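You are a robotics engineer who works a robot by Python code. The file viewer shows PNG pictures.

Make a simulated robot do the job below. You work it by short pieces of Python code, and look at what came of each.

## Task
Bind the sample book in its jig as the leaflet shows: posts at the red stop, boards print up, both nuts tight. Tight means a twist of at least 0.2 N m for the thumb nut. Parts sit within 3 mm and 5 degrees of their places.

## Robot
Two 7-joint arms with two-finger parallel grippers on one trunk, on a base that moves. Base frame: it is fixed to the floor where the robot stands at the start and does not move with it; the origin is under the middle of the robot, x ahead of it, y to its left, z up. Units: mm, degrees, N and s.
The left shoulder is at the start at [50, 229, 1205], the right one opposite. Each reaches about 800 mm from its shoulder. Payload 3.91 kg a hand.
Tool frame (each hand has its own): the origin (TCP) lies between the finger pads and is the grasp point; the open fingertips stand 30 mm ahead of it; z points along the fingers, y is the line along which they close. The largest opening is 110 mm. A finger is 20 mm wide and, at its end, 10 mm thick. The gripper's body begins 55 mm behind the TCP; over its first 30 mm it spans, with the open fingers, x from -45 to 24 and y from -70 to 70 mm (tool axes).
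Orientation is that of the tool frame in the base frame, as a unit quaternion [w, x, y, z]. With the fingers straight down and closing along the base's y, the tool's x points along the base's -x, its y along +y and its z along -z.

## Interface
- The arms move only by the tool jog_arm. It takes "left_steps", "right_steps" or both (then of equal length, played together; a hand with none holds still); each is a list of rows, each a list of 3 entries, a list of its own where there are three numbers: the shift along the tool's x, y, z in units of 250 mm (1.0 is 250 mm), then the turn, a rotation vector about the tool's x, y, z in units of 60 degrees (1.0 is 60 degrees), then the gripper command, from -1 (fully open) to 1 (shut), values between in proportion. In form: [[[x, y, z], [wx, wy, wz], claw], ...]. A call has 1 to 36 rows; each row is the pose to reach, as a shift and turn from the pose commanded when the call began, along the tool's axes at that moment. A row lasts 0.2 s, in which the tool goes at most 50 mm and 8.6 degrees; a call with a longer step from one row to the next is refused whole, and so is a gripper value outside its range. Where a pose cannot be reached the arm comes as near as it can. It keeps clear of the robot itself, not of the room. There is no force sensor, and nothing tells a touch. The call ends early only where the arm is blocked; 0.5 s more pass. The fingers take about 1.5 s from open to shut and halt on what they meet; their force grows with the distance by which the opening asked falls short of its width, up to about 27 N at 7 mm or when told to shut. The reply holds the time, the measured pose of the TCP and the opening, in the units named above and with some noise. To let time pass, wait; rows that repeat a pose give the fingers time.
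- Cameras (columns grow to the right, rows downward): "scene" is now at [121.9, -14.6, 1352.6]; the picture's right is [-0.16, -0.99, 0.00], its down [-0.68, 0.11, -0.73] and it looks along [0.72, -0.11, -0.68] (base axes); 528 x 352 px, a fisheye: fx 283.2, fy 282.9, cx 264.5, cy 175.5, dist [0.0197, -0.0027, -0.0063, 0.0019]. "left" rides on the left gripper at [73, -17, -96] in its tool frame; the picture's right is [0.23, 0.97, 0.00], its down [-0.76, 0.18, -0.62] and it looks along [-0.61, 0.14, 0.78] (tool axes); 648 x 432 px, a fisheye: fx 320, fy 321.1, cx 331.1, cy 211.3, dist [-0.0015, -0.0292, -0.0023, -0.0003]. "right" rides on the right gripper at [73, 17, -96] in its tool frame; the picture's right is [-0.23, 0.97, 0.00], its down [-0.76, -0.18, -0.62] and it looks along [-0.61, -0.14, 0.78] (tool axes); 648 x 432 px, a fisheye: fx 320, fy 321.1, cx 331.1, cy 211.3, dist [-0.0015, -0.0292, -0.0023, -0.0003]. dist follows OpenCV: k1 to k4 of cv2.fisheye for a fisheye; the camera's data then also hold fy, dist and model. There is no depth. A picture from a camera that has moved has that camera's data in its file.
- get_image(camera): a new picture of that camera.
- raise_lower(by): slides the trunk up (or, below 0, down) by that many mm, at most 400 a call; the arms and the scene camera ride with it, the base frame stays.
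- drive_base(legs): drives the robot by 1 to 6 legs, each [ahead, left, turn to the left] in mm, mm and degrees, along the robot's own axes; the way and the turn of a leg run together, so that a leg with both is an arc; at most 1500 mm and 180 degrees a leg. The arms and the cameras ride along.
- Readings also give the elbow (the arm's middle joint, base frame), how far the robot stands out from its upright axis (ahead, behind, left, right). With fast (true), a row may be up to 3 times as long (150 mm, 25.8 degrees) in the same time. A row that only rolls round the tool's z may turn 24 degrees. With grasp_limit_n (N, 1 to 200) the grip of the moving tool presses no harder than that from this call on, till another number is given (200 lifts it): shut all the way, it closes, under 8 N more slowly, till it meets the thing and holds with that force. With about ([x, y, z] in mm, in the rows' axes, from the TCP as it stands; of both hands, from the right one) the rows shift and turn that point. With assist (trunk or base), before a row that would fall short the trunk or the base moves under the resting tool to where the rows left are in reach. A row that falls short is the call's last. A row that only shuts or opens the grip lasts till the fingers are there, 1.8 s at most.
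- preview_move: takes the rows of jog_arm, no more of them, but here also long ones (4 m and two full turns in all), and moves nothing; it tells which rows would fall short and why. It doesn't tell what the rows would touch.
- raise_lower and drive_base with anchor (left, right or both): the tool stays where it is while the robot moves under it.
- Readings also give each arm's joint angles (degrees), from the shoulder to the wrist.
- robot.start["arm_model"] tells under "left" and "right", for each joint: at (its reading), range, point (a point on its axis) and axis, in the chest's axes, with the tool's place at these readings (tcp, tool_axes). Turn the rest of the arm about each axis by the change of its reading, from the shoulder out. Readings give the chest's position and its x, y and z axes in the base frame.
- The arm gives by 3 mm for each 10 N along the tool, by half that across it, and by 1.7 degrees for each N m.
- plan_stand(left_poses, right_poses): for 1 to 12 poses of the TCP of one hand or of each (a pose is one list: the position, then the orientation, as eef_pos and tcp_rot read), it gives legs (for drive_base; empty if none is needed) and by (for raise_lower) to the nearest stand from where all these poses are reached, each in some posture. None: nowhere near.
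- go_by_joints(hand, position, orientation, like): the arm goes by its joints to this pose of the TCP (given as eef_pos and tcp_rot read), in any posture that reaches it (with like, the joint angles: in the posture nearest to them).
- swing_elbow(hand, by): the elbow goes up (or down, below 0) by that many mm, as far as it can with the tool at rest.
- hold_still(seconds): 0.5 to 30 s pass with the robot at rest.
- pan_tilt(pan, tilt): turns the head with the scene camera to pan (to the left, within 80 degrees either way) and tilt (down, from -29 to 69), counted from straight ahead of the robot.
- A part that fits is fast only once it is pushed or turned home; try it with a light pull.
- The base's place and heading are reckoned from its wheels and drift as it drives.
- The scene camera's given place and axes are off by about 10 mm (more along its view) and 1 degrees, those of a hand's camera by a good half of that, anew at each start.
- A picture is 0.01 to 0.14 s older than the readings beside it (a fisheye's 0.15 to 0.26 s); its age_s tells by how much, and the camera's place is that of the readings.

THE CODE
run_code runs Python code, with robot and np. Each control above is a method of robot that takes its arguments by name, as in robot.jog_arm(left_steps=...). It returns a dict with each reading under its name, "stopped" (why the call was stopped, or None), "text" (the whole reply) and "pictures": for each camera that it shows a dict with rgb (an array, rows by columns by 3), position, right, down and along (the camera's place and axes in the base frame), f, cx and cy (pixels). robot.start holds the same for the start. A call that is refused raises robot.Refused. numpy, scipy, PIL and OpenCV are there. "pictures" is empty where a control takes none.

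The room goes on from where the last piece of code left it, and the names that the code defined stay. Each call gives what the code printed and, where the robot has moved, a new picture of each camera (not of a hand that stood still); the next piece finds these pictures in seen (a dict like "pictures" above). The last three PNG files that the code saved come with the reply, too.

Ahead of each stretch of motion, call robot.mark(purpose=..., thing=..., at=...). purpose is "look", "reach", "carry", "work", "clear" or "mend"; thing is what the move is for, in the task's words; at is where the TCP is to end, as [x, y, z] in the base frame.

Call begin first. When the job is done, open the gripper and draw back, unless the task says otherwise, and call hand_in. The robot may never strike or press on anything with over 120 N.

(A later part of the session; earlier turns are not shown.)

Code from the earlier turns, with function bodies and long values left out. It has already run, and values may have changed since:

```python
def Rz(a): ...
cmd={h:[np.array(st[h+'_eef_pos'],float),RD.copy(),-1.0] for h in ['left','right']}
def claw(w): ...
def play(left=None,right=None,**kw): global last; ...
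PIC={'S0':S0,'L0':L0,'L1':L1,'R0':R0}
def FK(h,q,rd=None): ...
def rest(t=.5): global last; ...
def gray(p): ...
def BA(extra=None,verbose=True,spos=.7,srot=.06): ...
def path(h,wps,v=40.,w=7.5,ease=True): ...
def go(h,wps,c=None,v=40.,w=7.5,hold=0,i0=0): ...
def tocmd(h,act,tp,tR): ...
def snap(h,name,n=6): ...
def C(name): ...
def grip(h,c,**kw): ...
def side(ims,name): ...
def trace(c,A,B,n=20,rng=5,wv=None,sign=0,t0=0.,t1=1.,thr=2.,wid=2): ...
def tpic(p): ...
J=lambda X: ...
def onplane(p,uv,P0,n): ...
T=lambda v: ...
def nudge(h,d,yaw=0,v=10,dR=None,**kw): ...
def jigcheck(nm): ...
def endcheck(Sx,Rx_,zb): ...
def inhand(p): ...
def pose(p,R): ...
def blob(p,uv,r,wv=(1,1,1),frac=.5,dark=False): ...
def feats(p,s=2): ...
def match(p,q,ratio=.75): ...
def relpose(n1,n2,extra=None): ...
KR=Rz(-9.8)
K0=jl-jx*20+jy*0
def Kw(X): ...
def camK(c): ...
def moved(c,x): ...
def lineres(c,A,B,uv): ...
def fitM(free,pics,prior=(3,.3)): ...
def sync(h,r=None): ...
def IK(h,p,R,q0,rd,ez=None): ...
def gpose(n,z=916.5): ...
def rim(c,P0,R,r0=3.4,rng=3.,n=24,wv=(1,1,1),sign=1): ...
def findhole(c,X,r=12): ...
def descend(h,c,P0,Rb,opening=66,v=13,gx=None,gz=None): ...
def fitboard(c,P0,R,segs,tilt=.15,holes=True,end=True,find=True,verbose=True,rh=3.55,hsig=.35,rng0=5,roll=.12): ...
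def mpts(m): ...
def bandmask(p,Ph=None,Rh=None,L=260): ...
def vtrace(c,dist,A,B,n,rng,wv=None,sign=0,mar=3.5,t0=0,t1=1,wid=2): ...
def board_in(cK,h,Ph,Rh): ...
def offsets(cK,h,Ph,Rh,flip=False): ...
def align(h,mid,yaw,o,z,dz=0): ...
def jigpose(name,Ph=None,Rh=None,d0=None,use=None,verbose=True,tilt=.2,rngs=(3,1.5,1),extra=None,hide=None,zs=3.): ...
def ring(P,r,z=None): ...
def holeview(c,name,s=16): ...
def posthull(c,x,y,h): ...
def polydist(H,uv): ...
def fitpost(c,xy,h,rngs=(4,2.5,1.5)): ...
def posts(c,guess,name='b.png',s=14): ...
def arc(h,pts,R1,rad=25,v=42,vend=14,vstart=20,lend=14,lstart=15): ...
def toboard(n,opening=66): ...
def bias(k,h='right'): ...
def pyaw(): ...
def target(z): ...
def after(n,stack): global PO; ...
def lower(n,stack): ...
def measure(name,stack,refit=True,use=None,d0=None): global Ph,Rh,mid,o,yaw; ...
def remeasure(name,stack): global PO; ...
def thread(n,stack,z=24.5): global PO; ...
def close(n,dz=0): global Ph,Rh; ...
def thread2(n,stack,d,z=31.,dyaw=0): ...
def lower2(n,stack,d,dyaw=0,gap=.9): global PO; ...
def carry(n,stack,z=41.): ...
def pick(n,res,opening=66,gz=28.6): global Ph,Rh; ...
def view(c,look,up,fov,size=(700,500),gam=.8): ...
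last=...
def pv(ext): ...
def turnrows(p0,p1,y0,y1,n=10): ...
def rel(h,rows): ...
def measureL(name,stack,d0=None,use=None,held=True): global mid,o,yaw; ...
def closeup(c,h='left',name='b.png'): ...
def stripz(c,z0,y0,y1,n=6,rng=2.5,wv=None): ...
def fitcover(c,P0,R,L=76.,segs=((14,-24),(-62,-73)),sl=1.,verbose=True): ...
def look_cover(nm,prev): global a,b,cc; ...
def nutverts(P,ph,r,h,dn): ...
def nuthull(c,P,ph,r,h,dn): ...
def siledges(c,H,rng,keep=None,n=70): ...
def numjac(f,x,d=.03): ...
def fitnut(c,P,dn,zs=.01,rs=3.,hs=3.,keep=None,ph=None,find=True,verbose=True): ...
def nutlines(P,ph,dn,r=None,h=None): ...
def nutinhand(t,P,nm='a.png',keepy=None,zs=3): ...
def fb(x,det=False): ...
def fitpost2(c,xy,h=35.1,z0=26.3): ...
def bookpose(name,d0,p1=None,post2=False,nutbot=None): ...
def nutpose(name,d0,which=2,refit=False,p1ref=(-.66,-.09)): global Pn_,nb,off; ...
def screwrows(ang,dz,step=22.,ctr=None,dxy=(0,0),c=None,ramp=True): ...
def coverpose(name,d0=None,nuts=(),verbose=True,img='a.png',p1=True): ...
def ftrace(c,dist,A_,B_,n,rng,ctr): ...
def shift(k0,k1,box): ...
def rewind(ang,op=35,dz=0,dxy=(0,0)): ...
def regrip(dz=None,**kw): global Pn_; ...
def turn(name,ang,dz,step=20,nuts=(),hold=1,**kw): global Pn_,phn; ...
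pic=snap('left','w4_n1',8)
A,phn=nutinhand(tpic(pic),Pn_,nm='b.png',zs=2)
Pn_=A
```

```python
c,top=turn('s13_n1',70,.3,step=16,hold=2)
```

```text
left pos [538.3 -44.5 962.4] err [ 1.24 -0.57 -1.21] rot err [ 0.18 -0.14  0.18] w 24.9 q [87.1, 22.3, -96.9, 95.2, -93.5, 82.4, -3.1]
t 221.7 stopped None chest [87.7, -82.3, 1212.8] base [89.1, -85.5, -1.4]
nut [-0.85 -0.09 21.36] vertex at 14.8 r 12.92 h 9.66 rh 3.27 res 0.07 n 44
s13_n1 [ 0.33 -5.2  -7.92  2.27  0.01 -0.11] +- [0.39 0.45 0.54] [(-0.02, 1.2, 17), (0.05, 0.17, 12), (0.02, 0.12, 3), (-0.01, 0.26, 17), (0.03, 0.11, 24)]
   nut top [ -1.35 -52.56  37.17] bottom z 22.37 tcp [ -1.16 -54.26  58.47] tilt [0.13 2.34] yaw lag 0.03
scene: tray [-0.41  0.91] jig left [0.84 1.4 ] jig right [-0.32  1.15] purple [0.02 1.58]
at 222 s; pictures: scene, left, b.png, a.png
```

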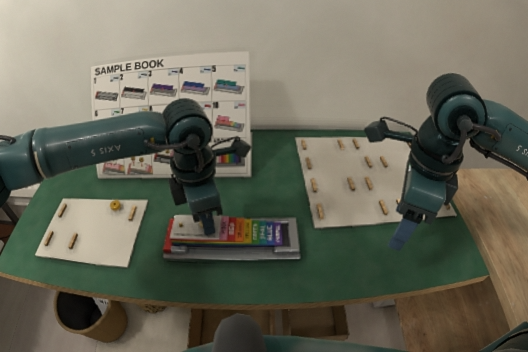

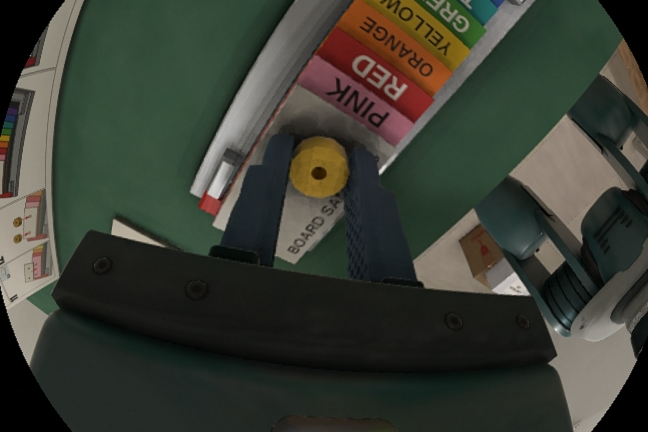

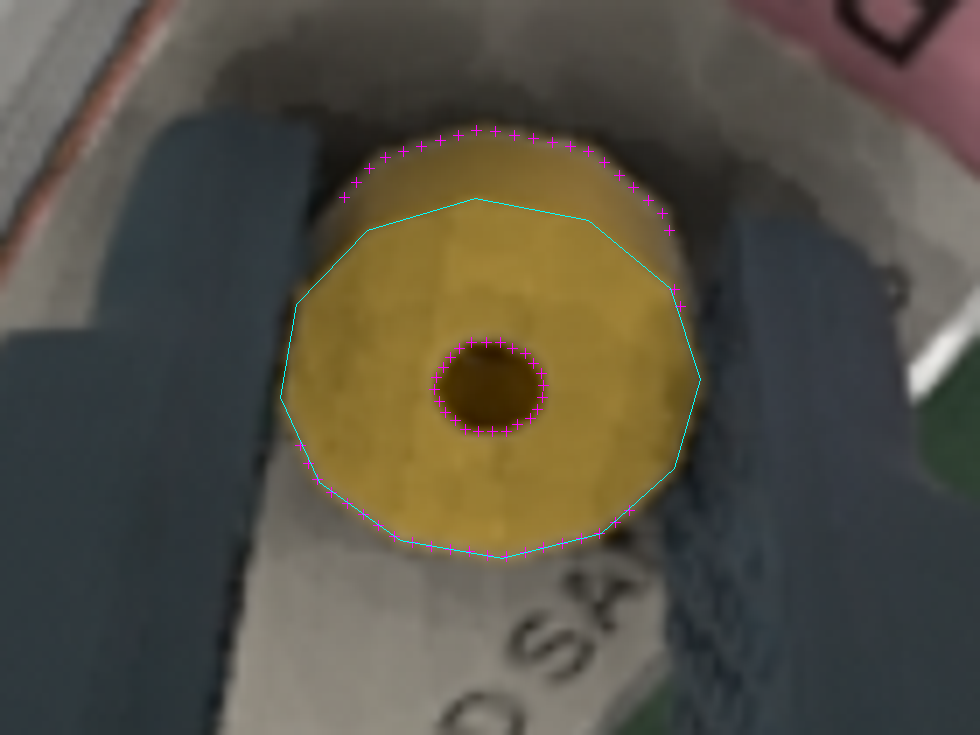

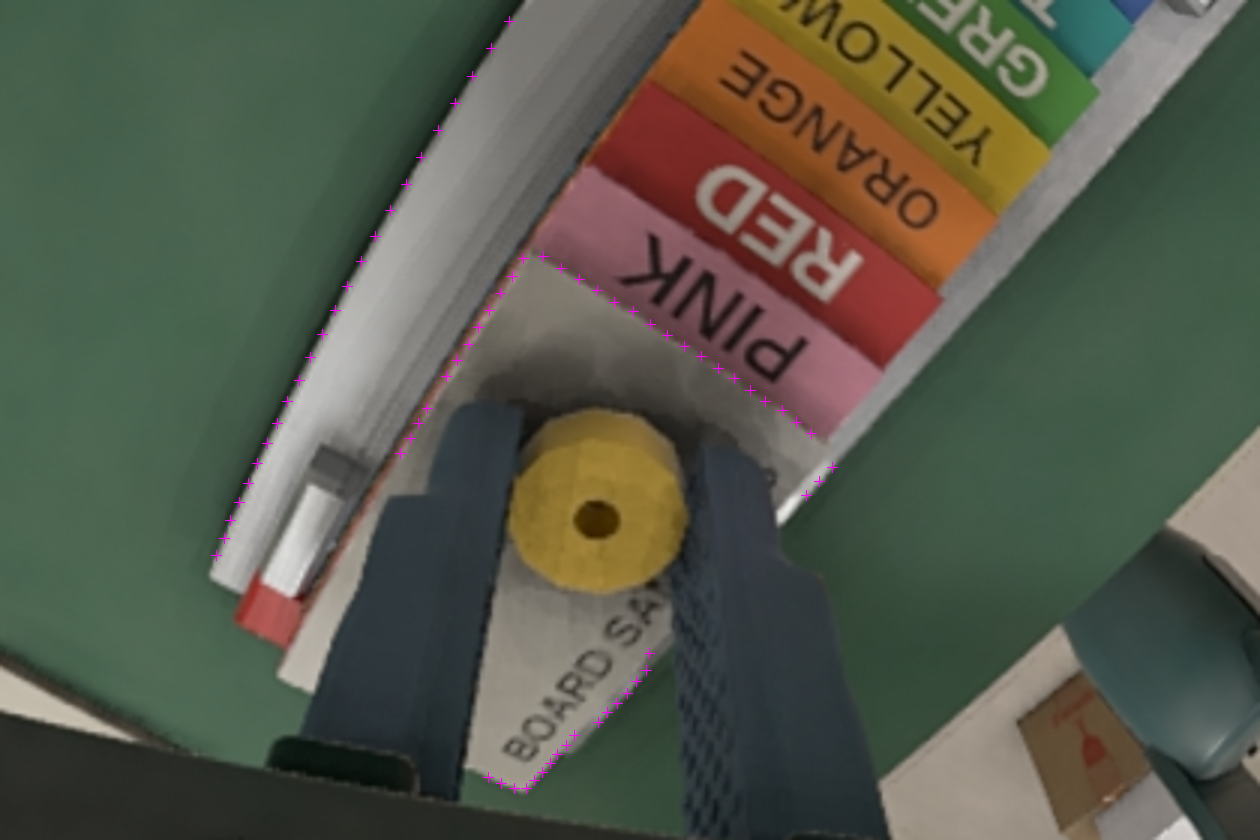

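```python
c,top=turn('s14_n1',160,.5,step=20,hold=2)
```

```text
left pos [537.5 -43.7 964.5] err [ 0.91 -1.39  1.39] rot err [-0.06 -0.1   0.11] w 25.2 q [89.5, 22.6, -98.8, 95.7, -91.5, 80.9, -163.2]
t 224.8 stopped None chest [86.5, -82.2, 1207.0] base [89.1, -85.5, -1.4]
nut [-2.23 -0.   23.08] vertex at 24.6 r 12.92 h 9.87 rh 3.31 res 0.10 n 48
s14_n1 [-0.47  0.41 -2.96  0.27 -0.12  0.21] +- [0.54 0.7  0.4 ] [(-0.0, 0.18, 30), (0.1, 0.09, 21), (-0.01, 0.15, 18), (0.04, 0.65, 8)]
   nut top [ -1.02 -52.75  39.88] bottom z 25.08 tcp [ -2.63 -51.13  62.95] tilt [0.32 0.1 ] yaw lag 0.30
scene: tray [ 0.13 -0.31] jig left [ 0.07 -0.27] jig right [ 0.04 -0.2 ] purple [ 0.09 -0.08]
at 225 s; pictures: scene, left, b.png, a.png
```

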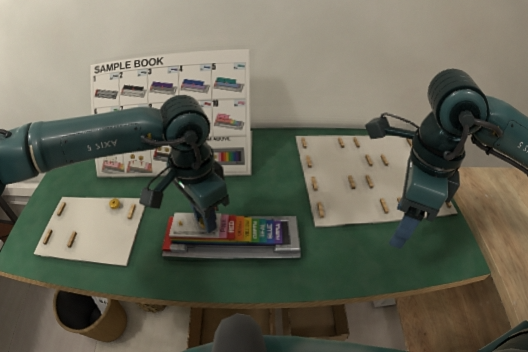

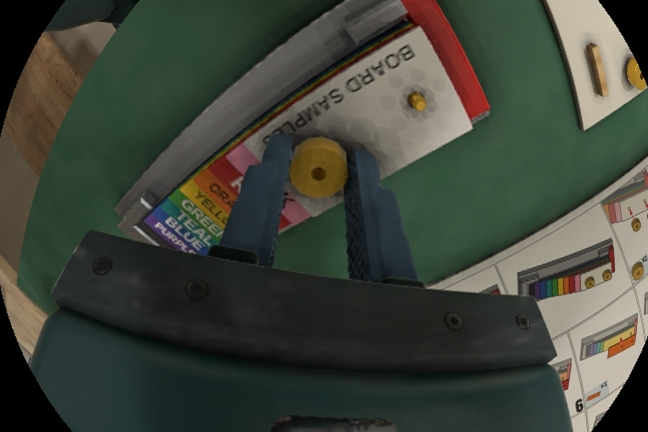

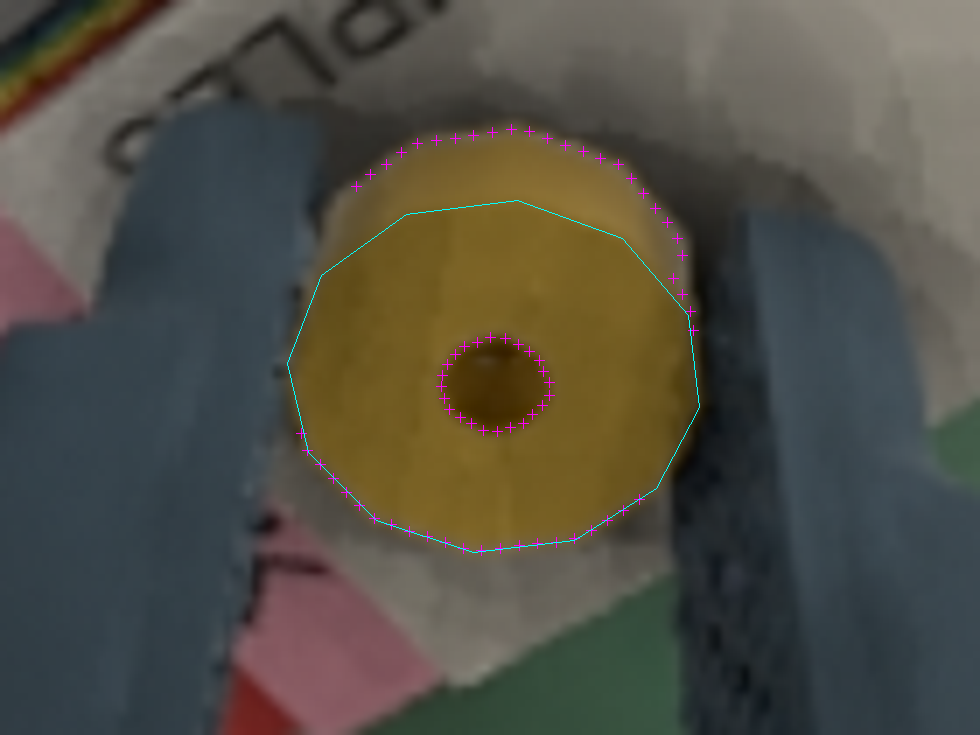

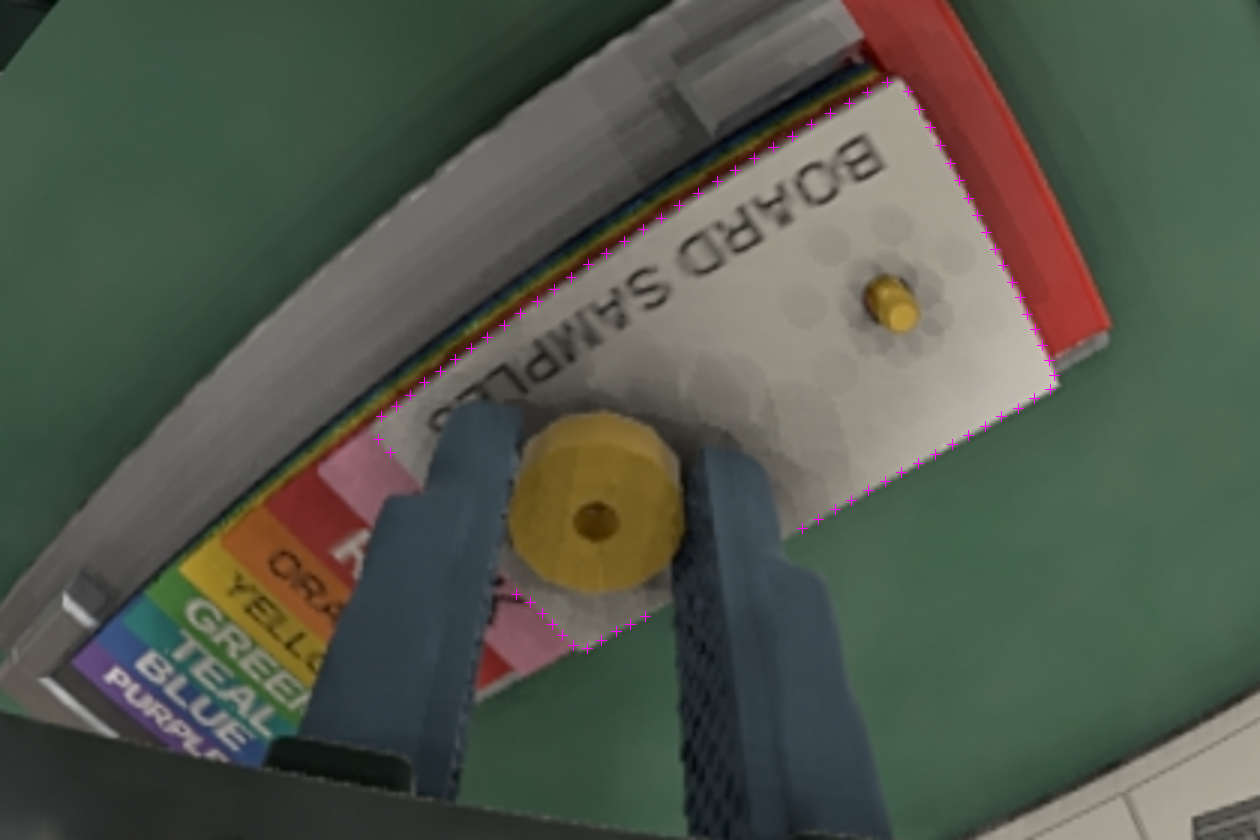

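```python
rewind(80.4,op=33,dz=0)
pic=snap('left','w5_n1',8); A,phn=nutinhand(tpic(pic),Pn_,nm='b.png',zs=2); Pn_=A
if abs(Pn_[0])<3.5 and abs(Pn_[1])<3:
    regrip(dz=float(np.clip(22.2-Pn_[2],-.5,1.5)),grasp_limit_n=21)
    pic=snap('left','w6_n1',8); A,phn=nutinhand(tpic(pic),Pn_,nm='b.png',keepy=11,zs=1); Pn_=A; coverpose('w6_n1',img=None)
    c,top=turn('s15_n1',38,.1,step=8,hold=2)
```

```text
left pos [536.8 -45.6 961.2] err [ 1.09 -0.56 -1.91] rot err [ 0.25 -0.07  0.09] w 33.3 q [88.5, 22.0, -98.2, 95.4, -92.3, 81.6, -82.2]
t 227.4 stopped None chest [87.5, -83.1, 1209.2] base [89.1, -85.5, -1.4]
nut [-3.63  0.78 20.63] vertex at 15.8 r 12.92 h 9.83 rh 3.26 res 0.12 n 69
at 227 s; pictures: scene, left, b.png
```

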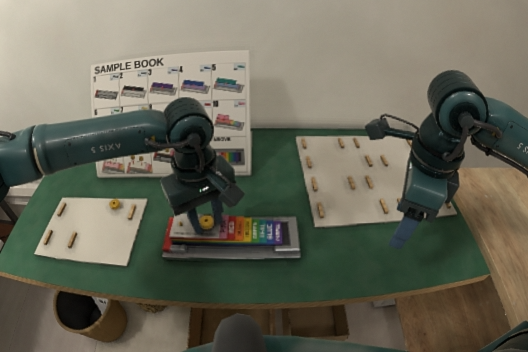

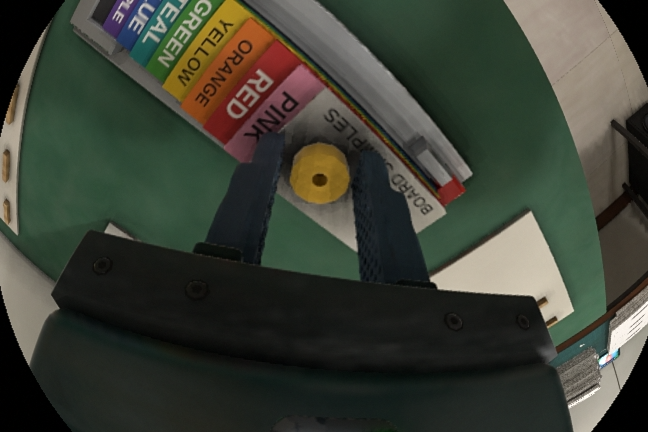

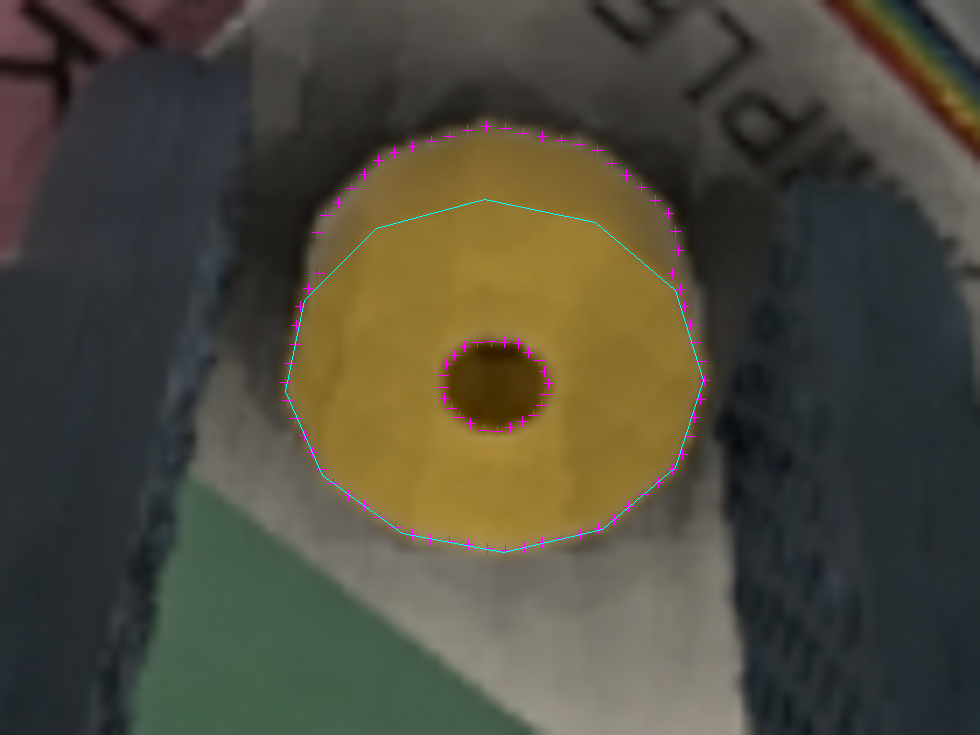

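```python
regrip(dz=1.2,grasp_limit_n=21)
pic=snap('left','w6_n1',8); A,phn=nutinhand(tpic(pic),Pn_,nm='b.png',keepy=11,zs=1.5); Pn_=A; coverpose('w6_n1',img=None)
c,top=turn('s15_n1',38,.1,step=8,hold=2)
```

```text
left pos [536.8 -45.  964.4] err [-0.91 -1.46  0.09] rot err [0.2  0.16 0.2 ] w 24.5 q [88.6, 22.3, -98.0, 95.1, -92.0, 81.7, -82.9]
t 228.7 stopped None chest [87.5, -83.1, 1209.2] base [89.1, -85.5, -1.4]
nut [-1.55 -0.04 22.74] vertex at 14.9 r 12.92 h 9.99 rh 3.30 res 0.09 n 46
w6_n1 [ 1.07 -0.33 -2.56  0.14  0.19  0.04] +- [0.63 0.62 0.74] [(0.0, 0.22, 30), (-0.04, 0.03, 12), (0.07, 0.11, 6), (-0.01, 0.38, 12)]
   nut top [ -1.08 -52.79  40.54] bottom z 25.74 tcp [ -2.28 -53.65  63.28] tilt [-0.32  0.14] yaw lag 0.18
left pos [536.9 -42.5 964.9] err [-0.78  0.03  0.69] rot err [-0.13 -0.1   0.09] w 24.7 q [88.5, 22.7, -98.0, 95.4, -92.1, 81.6, -121.1]
t 230.6 stopped None chest [87.5, -83.0, 1209.2] base [89.1, -85.5, -1.4]
nut [-1.56 -0.05 22.97] vertex at 20.5 r 12.92 h 10.01 rh 3.28 res 0.09 n 46
s15_n1 [ 0.46 -1.6  -3.39  0.11 -0.1   0.12] +- [0.48 0.74 0.47] [(0.0, 0.13, 30), (0.07, 0.26, 14), (-0.03, 0.08, 18), (-0.09, 0.27, 5)]
   nut top [ -1.1  -52.61  40.17] bottom z 25.37 tcp [ -2.71 -52.38  63.13] tilt [ 0.16 -0.06] yaw lag 0.13
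scene: tray [-0.09  0.11] jig left [0.02 0.5 ] jig right [-0.01  0.2 ] purple [-0.27  0.52]
at 231 s; pictures: scene, left, b.png, a.png
```

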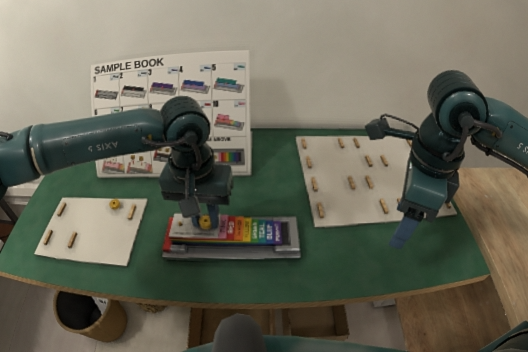

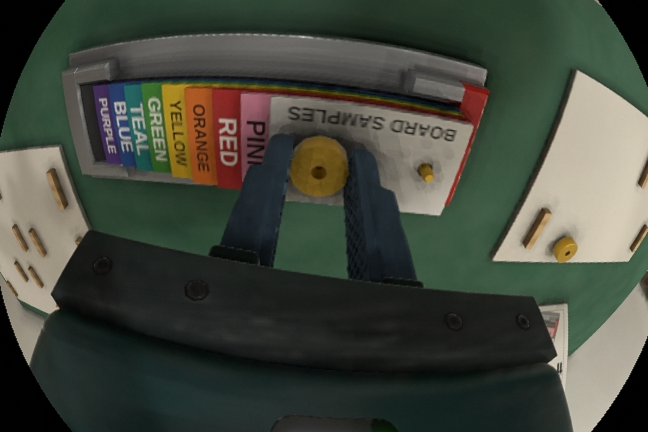

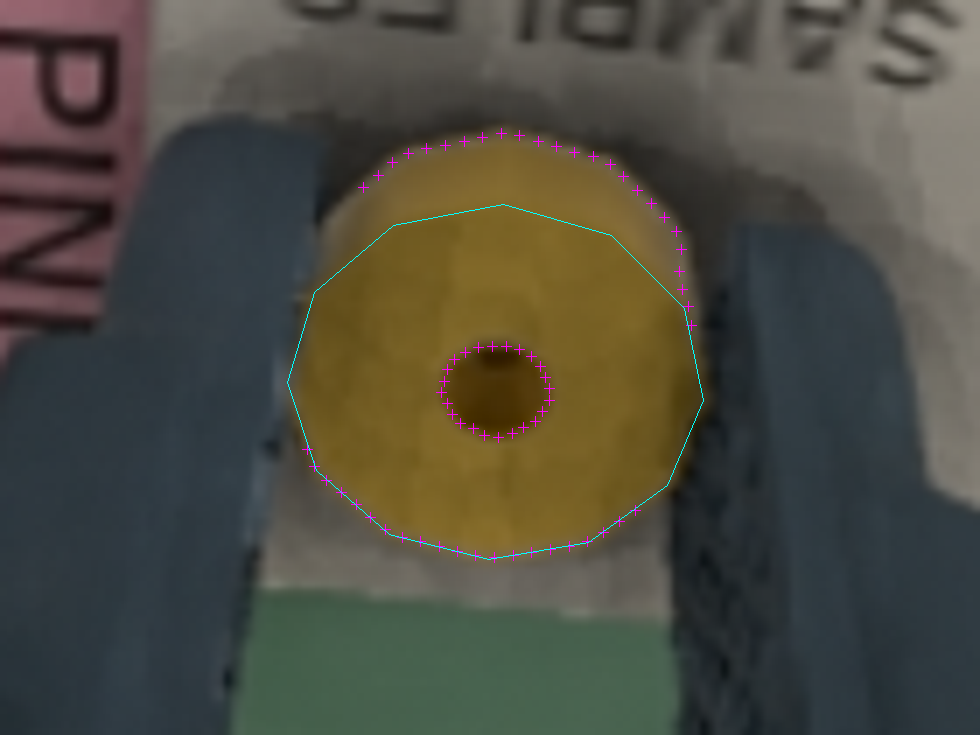

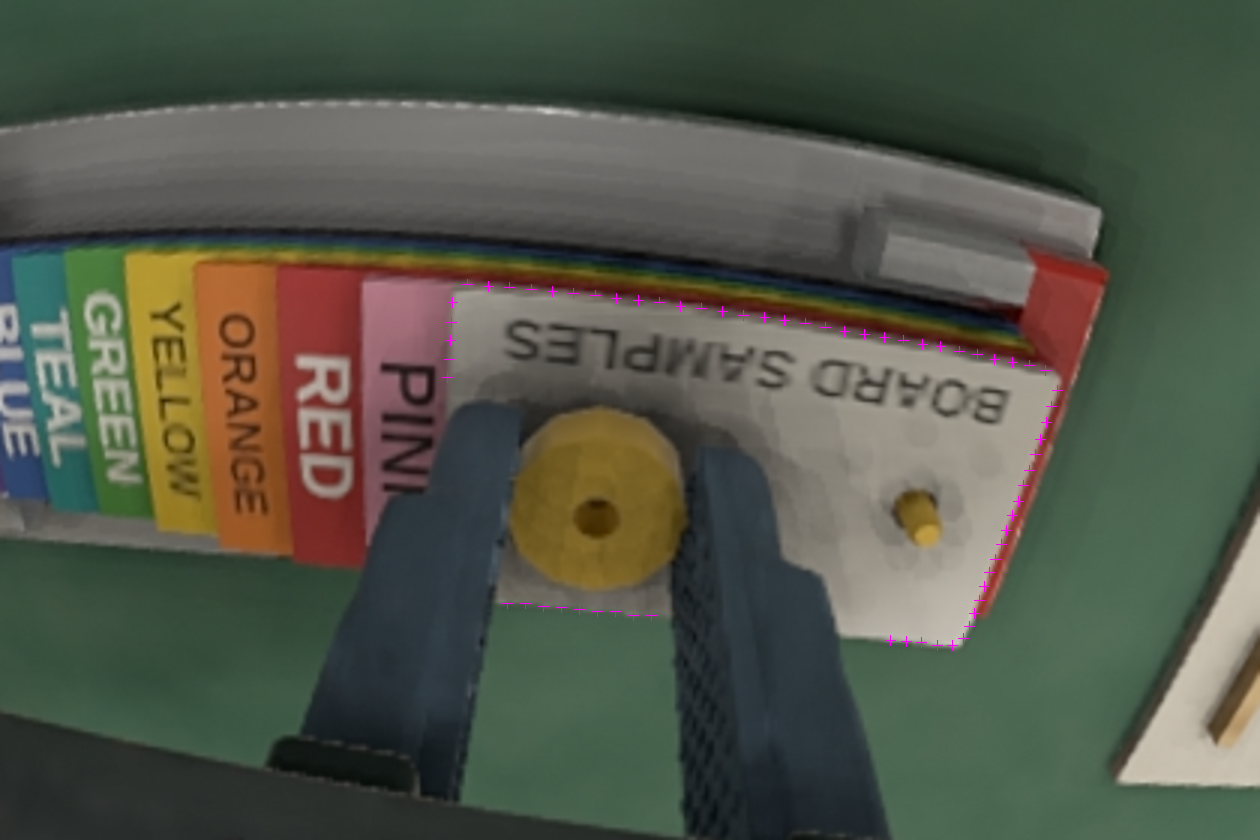

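```python
c,top=turn('s16_n1',17,.0,step=6,hold=2,grasp_limit_n=200)
```

```text
left pos [539.1 -43.  964.5] err [ 1.22 -0.89  0.29] rot err [0.03 0.11 0.66] w 24.4 q [88.6, 22.5, -98.0, 95.1, -92.0, 81.7, -137.6]
t 232.1 stopped None chest [87.6, -83.1, 1209.2] base [89.1, -85.5, -1.4]
nut [-0.74 -0.03 22.76] vertex at 11.2 r 12.92 h 9.88 rh 3.28 res 0.10 n 46
s16_n1 [-1.29 -1.17 -3.36  0.01 -0.24  0.16] +- [0.48 0.78 0.35] [(0.01, 0.11, 30), (0.08, 0.17, 16), (-0.02, 0.07, 18), (0.05, 0.24, 5)]
   nut top [ -1.17 -52.49  40.17] bottom z 25.37 tcp [ -1.92 -52.2   62.93] tilt [0.18 0.03] yaw lag 0.82
scene: tray [-0.12  0.1 ] jig left [0.01 0.5 ] jig right [-0.1   0.17] purple [-0.24  0.58]
at 232 s; pictures: scene, left, b.png, a.png
```

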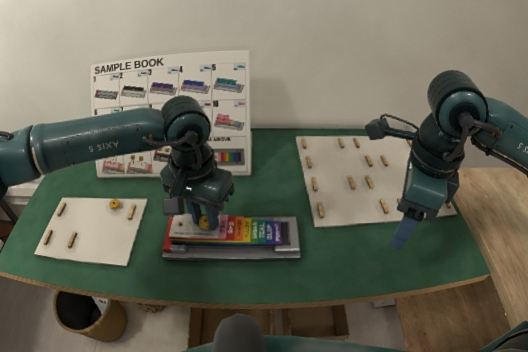

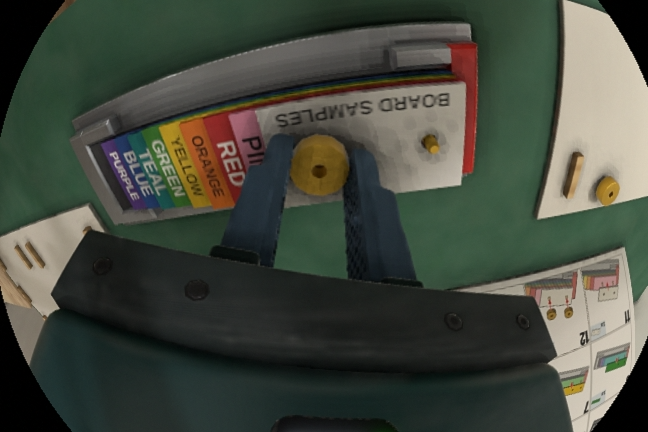

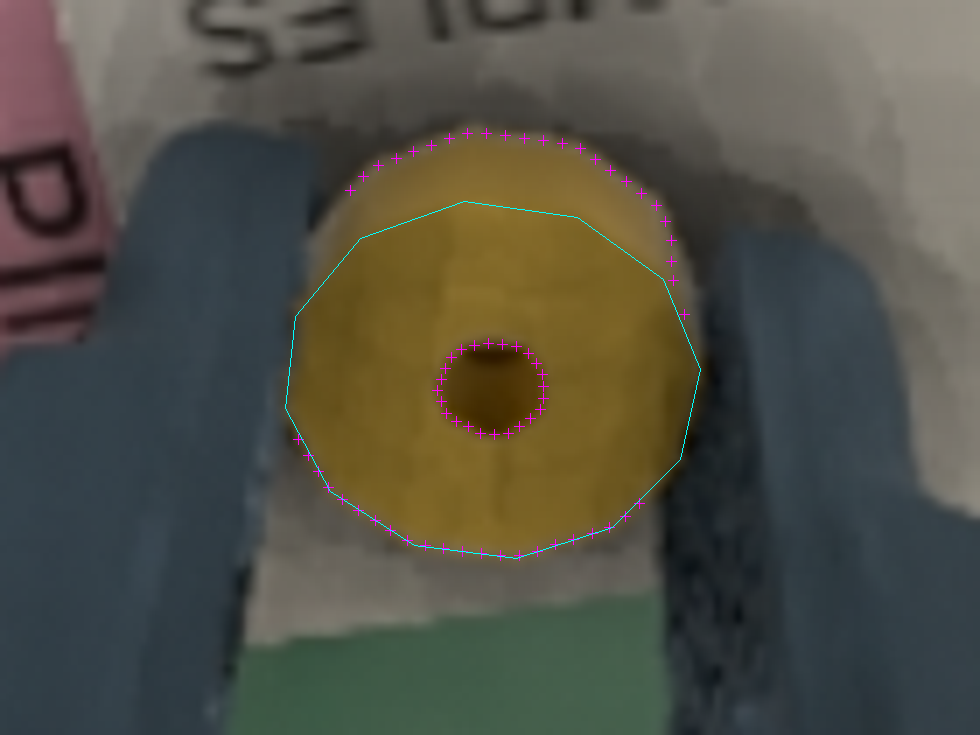

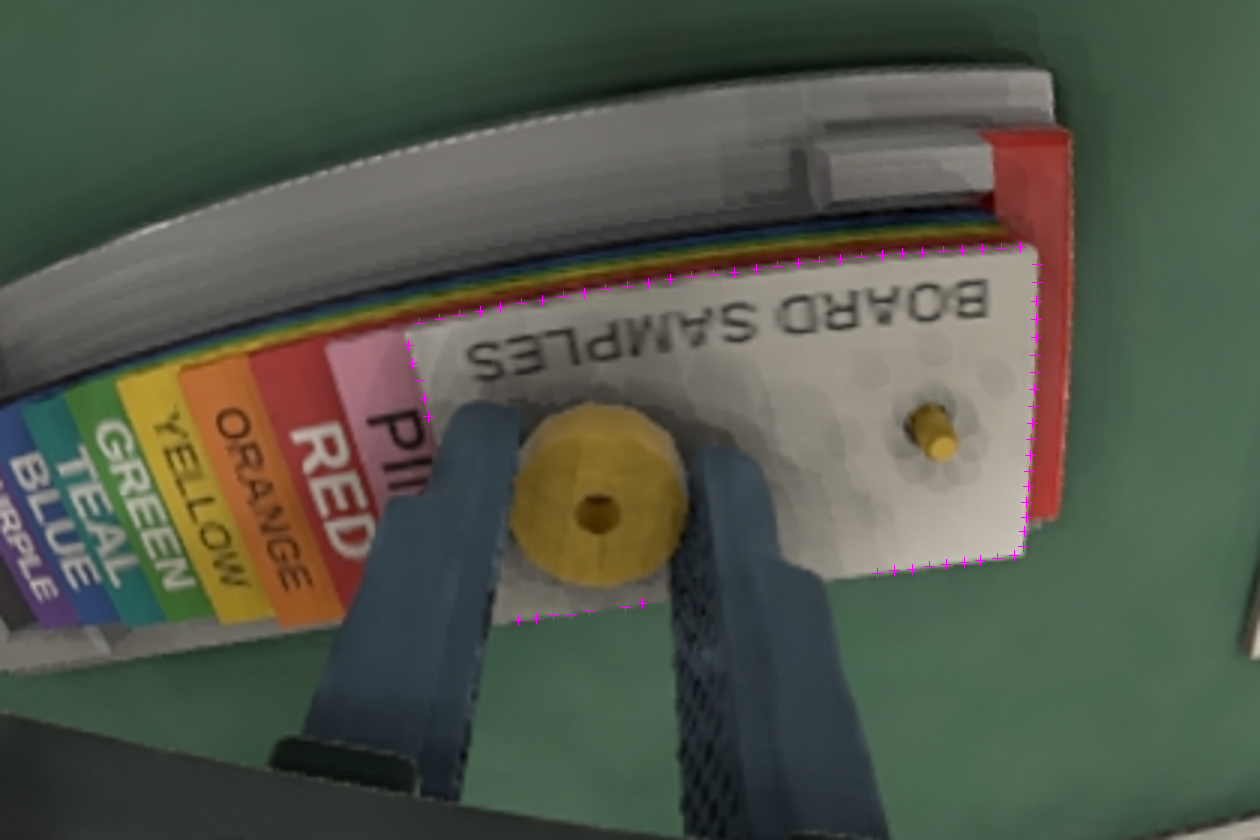

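```python
def yawof(R): return np.degrees(np.arctan2(-R[1,0],-R[0,0]))
def withyaw(rows,dyaw,i0,i1,R0_):
    n=i1-i0; w=np.array([.55]+[1]*(n-2)+[.55]); f=np.r_[np.zeros(i0),np.cumsum(w)/w.sum(),np.ones(len(rows)-i1)]
    print('max step',np.abs(np.diff(f)).max()*abs(dyaw)); return [(p,Rz(dyaw*s)@R0_,c_) for (p,_,c_),s in zip(rows,f)]
p,R,c0=cmd['left']; y0=yawof(R); print(y0)
pg=PIC['c_n1']; Bw=pg['cp']+pg['cR']@np.array([25.6,42.7,22.3]); print(Bw)
g=Bw+[0,0,22.3+34]; dyw=(266.8-y0)%360; print(dyw)
robot.mark(purpose='clear',thing='thumb nut on the right post',at=[float(p[0]),float(p[1]),1000.])
grip('left',claw(40))
robot.mark(purpose='reach',thing='second thumb nut',at=(Bw+[0,0,22.3]).tolist())
rows=go('left',arc('left',[[p[0],p[1],1003],[g[0],g[1],1003],g],R,rad=22,v=24,vend=10,lend=14,vstart=14)); print(len(rows))
rows=withyaw(rows,dyw,1,len(rows)-3,R)
rr=robot.preview_move(left_steps=rel('left',rows)); print(rr['text'][:200])
if 'every row' in rr['text']:
    try:
        play(left=rows); t=tpic(snap('left','h_n2',8)); A,phA=nutinhand(t,(0,0,57),zs=5)
    except robot.Refused as e: print('REFUSED',e)
```

```text
-32.60302599999986
[656.64 178.56 897.11]
299.40302599999984
left pos [539.1 -43.  964.5] err [ 1.22 -0.89  0.29] rot err [0.14 0.08 0.08] w 40.4 q [88.6, 22.5, -98.0, 95.1, -92.0, 81.7, -138.1]
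t 232.9 stopped None chest [87.5, -83.1, 1209.2] base [89.1, -85.5, -1.4]
19
max step 21.234257163120585
every row is in reach
REFUSED row 2 steps farther than a row can; nothing moved
at 233 s; pictures: scene, left
```

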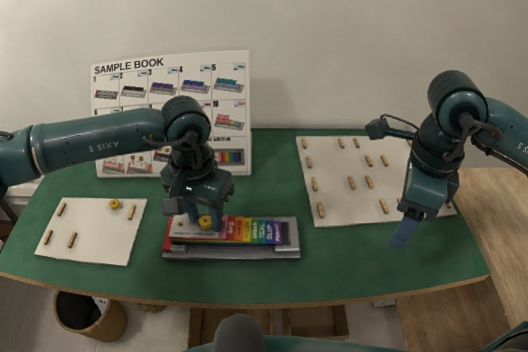

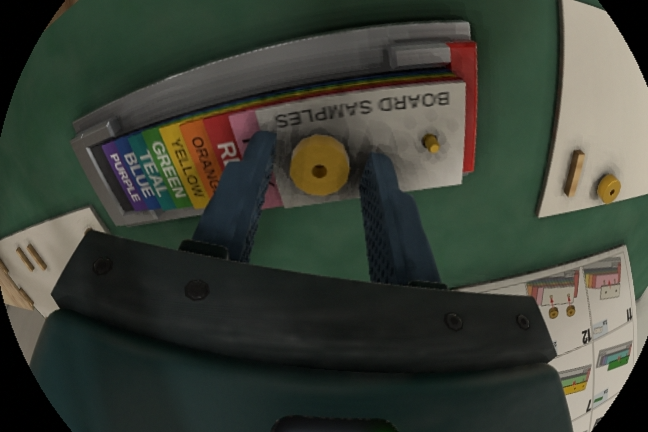

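```python
p,R,c0=cmd['left']; dyw=116.8-y0
rows=go('left',arc('left',[[p[0],p[1],1003],[g[0],g[1],1003],g],R,rad=22,v=21,vend=10,lend=14,vstart=14)); print(len(rows))
rows=withyaw(rows,dyw,0,len(rows)-1,R)
rr=robot.preview_move(left_steps=rel('left',rows)); print(rr['text'][:200])
if 'every row' in rr['text']:
    try:
        play(left=rows); t=tpic(snap('left','h_n2',8)); A,phA=nutinhand(t,(0,0,57),zs=5)
    except robot.Refused as e: print('REFUSED',e)
```

```text
20
max step 8.254310828729285
every row is in reach
left pos [657.6 177.8 953.6] err [ 0.96 -0.76  0.19] rot err [0.12 0.2  0.11] w 40.4 q [88.0, 39.8, -98.9, 71.1, -88.1, 80.1, -30.2]
t 237.1 stopped None chest [87.6, -82.7, 1207.7] base [89.1, -85.5, -1.4]
nut [ 2.2  -0.7  51.29] vertex at 14.2 r 12.92 h 8.42 rh 3.07 res 0.18 n 62
at 237 s; pictures: scene, left, a.png
```

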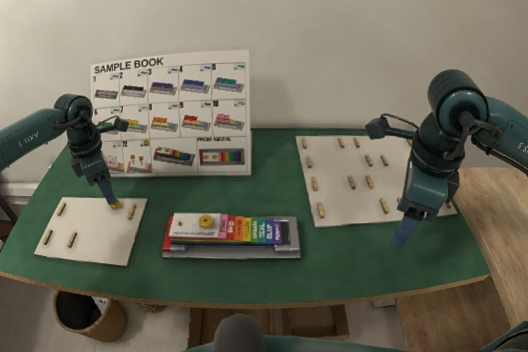

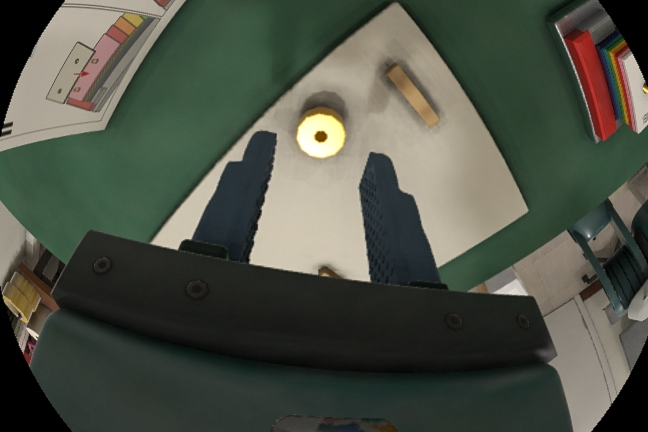

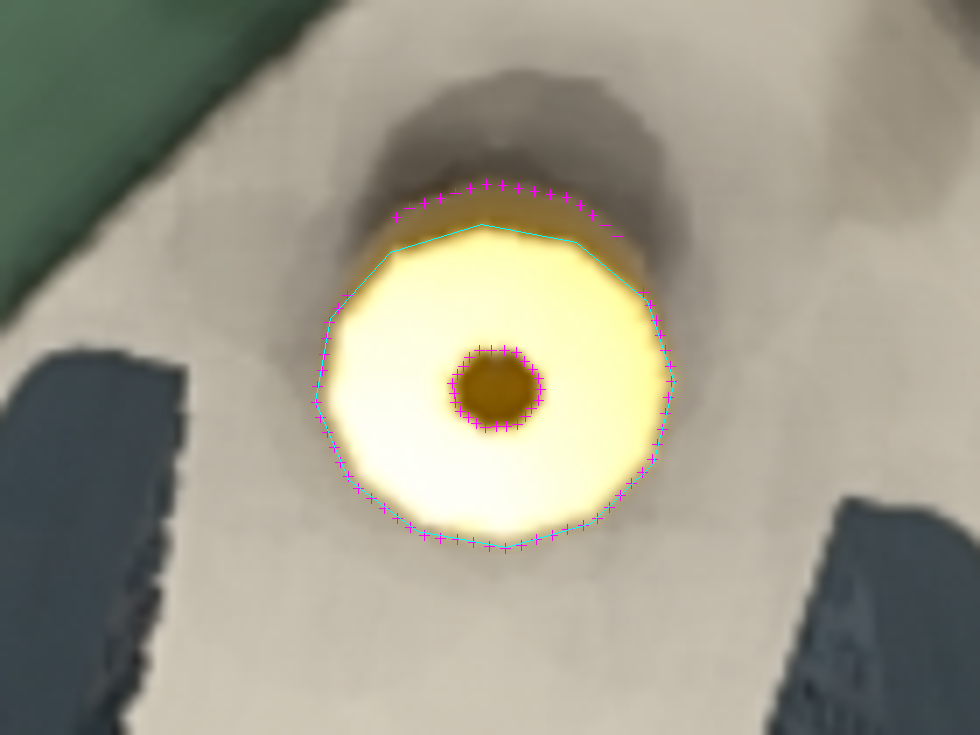

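```python
p,R,c0=cmd['left']; q=p+R@np.array([.2,-.3,0])
play(left=go('left',[(q+[0,0,-18],R,13),(np.r_[q[:2],919.5],R,9)],c=claw(38)))
t=tpic(snap('left','g_n2',8)); A,phA=nutinhand(t,(0,0,22.3),zs=.05)
if abs(A[0])<3 and abs(A[1])<3:
    grip('left',1.); t=tpic(snap('left','c_n2',8)); A,phA=nutinhand(t,A,keepy=11,zs=2)
```

```text
left pos [656.4 176.3 918.9] err [-0.6  -2.22 -0.6 ] rot err [0.12 0.2  0.11] w 37.9 q [84.5, 38.8, -99.6, 69.5, -89.5, 76.6, -30.5]
t 238.6 stopped None chest [87.5, -82.6, 1207.7] base [89.1, -85.5, -1.4]
nut [-2.28 -0.95 22.3 ] vertex at 14.7 r 13.27 h 9.40 rh 3.45 res 0.19 n 65
left pos [656.4 176.4 918.9] err [-0.6  -2.12 -0.6 ] rot err [0.12 0.2  0.11] w 24.3 q [84.5, 38.8, -99.6, 69.5, -89.5, 76.6, -30.5]
t 239.1 stopped None chest [87.5, -82.6, 1207.7] base [89.1, -85.5, -1.4]
nut [ 0.19 -0.37 18.08] vertex at 14.1 r 12.92 h 8.85 rh 3.37 res 0.18 n 41
at 239 s; pictures: scene, left, a.png
```

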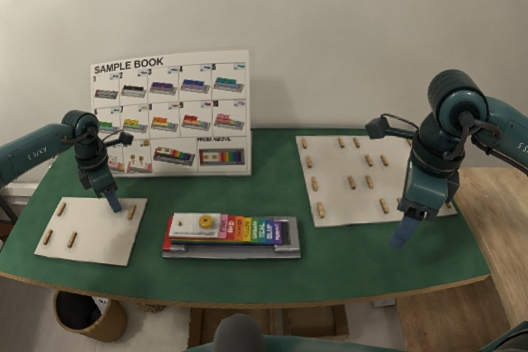

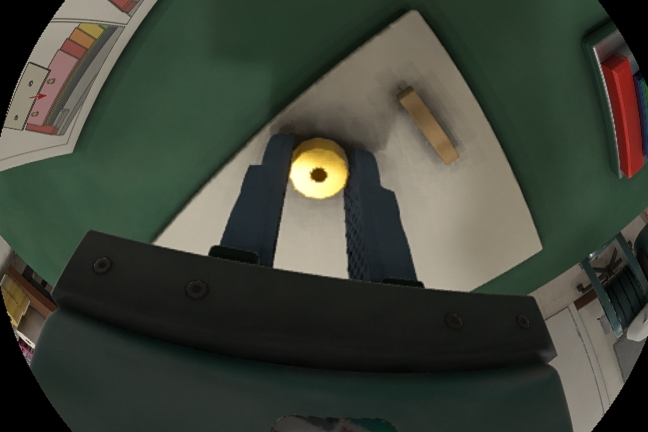

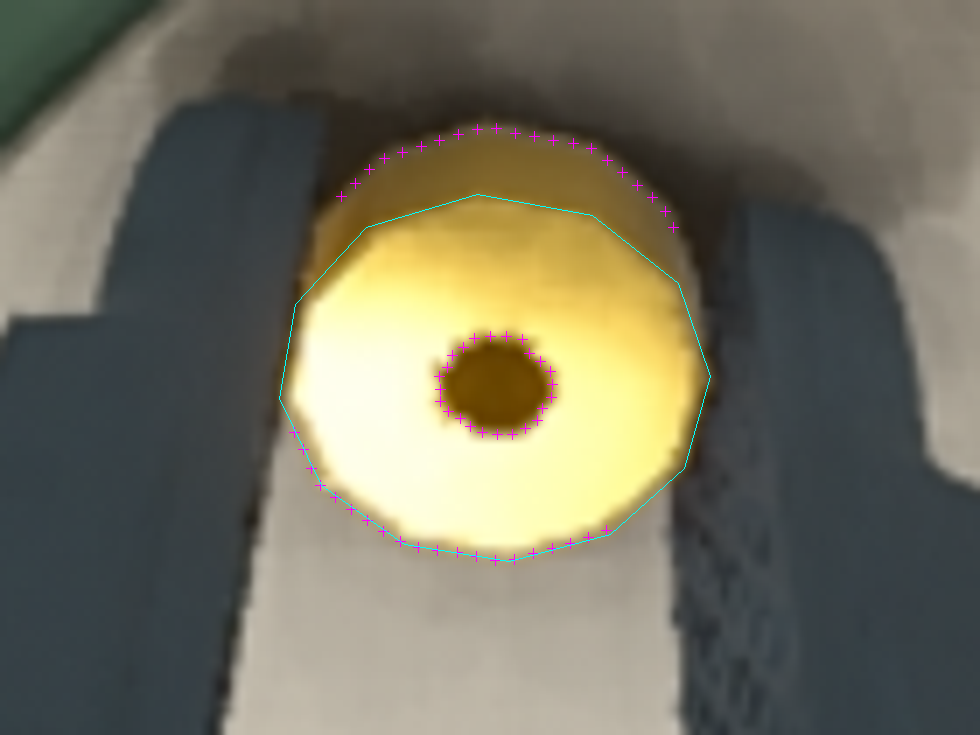

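```python
p,R,c0=cmd['left']; BL=np.array([2.8,.3,-1.8])
g=K0+KR@(np.array([-.66,.9,106.])-BL)
robot.mark(purpose='carry',thing='second thumb nut',at=(g+[0,0,-39]).tolist())
rows=go('left',arc('left',[[p[0],p[1],1016],[g[0],g[1],g[2]+12],g],R,rad=40,v=15,vend=8,lend=10,vstart=12,lstart=18)); print(len(rows))
rows=withyaw(rows,272-116.8,1,len(rows)-2,R)
rr=robot.preview_move(left_steps=rel('left',rows)); print(rr['text'][:200],len(rows))
if 'every row' in rr['text']:
    try:
        play(left=rows); pic=snap('left','a_n2',8); print(last['text'][:420])
        t=tpic(pic); A,phn=nutinhand(t,(-1.5,0,21),nm='b.png',keepy=11); Pn_=A
        c,top=coverpose('a_n2',nuts=[(-.6,-52.2,40)])
    except robot.Refused as e: print('REFUSED',e)
```

```text
24
max step 7.721393034825878
every row is in reach 24
left pos [ 545.4    7.2 1007.5] err [-0.17 -1.29  1.2 ] rot err [-0.   -0.    0.11] w 24.2 q [96.5, 30.5, -100.8, 99.2, -85.7, 81.8, 161.6]
t 244.0 stopped None chest [88.2, -82.8, 1212.1] base [89.1, -85.5, -1.4]
time: 244.0
left_eef_pos: [545.4, 7.2, 1007.5]
left_tcp_rot: [0.0, 0.694, 0.72, 0.0]
left_width: 24.2
left_joint angles: [96.5, 30.5, -100.8, 99.2, -85.7, 81.8, 161.6]
left_elbow: [425.5, 276.5, 1238.3]
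right_eef_pos: [408.2, -344.5, 1045.5]
right_tcp_rot: [-0.001, 0.9, 0.437, 0.0]
right_width: 65.6
right_joint angles: [73.7, 68.1, -66.6, 133.1, -88.6, 100.1, 10.5]
right_elbow: [254.2, -596.8, 1181.7]
left joints all
nut [-2.39  0.09 22.43] vertex at 14.2 r 12.92 h 9.82 rh 3.32 res 0.11 n 34
a_n2 [-0.68  1.03 -2.27 -0.33 -0.74 -0.3 ] +- [0.64 0.66 0.59] [(-0.17, 0.25, 16), (0.05, 0.23, 15), (-0.05, 0.18, 18), (-0.05, 0.02, 4), (0.08, 0.23, 29)]
   nut top [-2.36 -2.8  85.05] bottom z 70.25 tcp [ -3.22  -0.36 107.45] tilt [ 0.75 -0.3 ] yaw lag -0.10
at 244 s; pictures: scene, left, b.png, a.png
```

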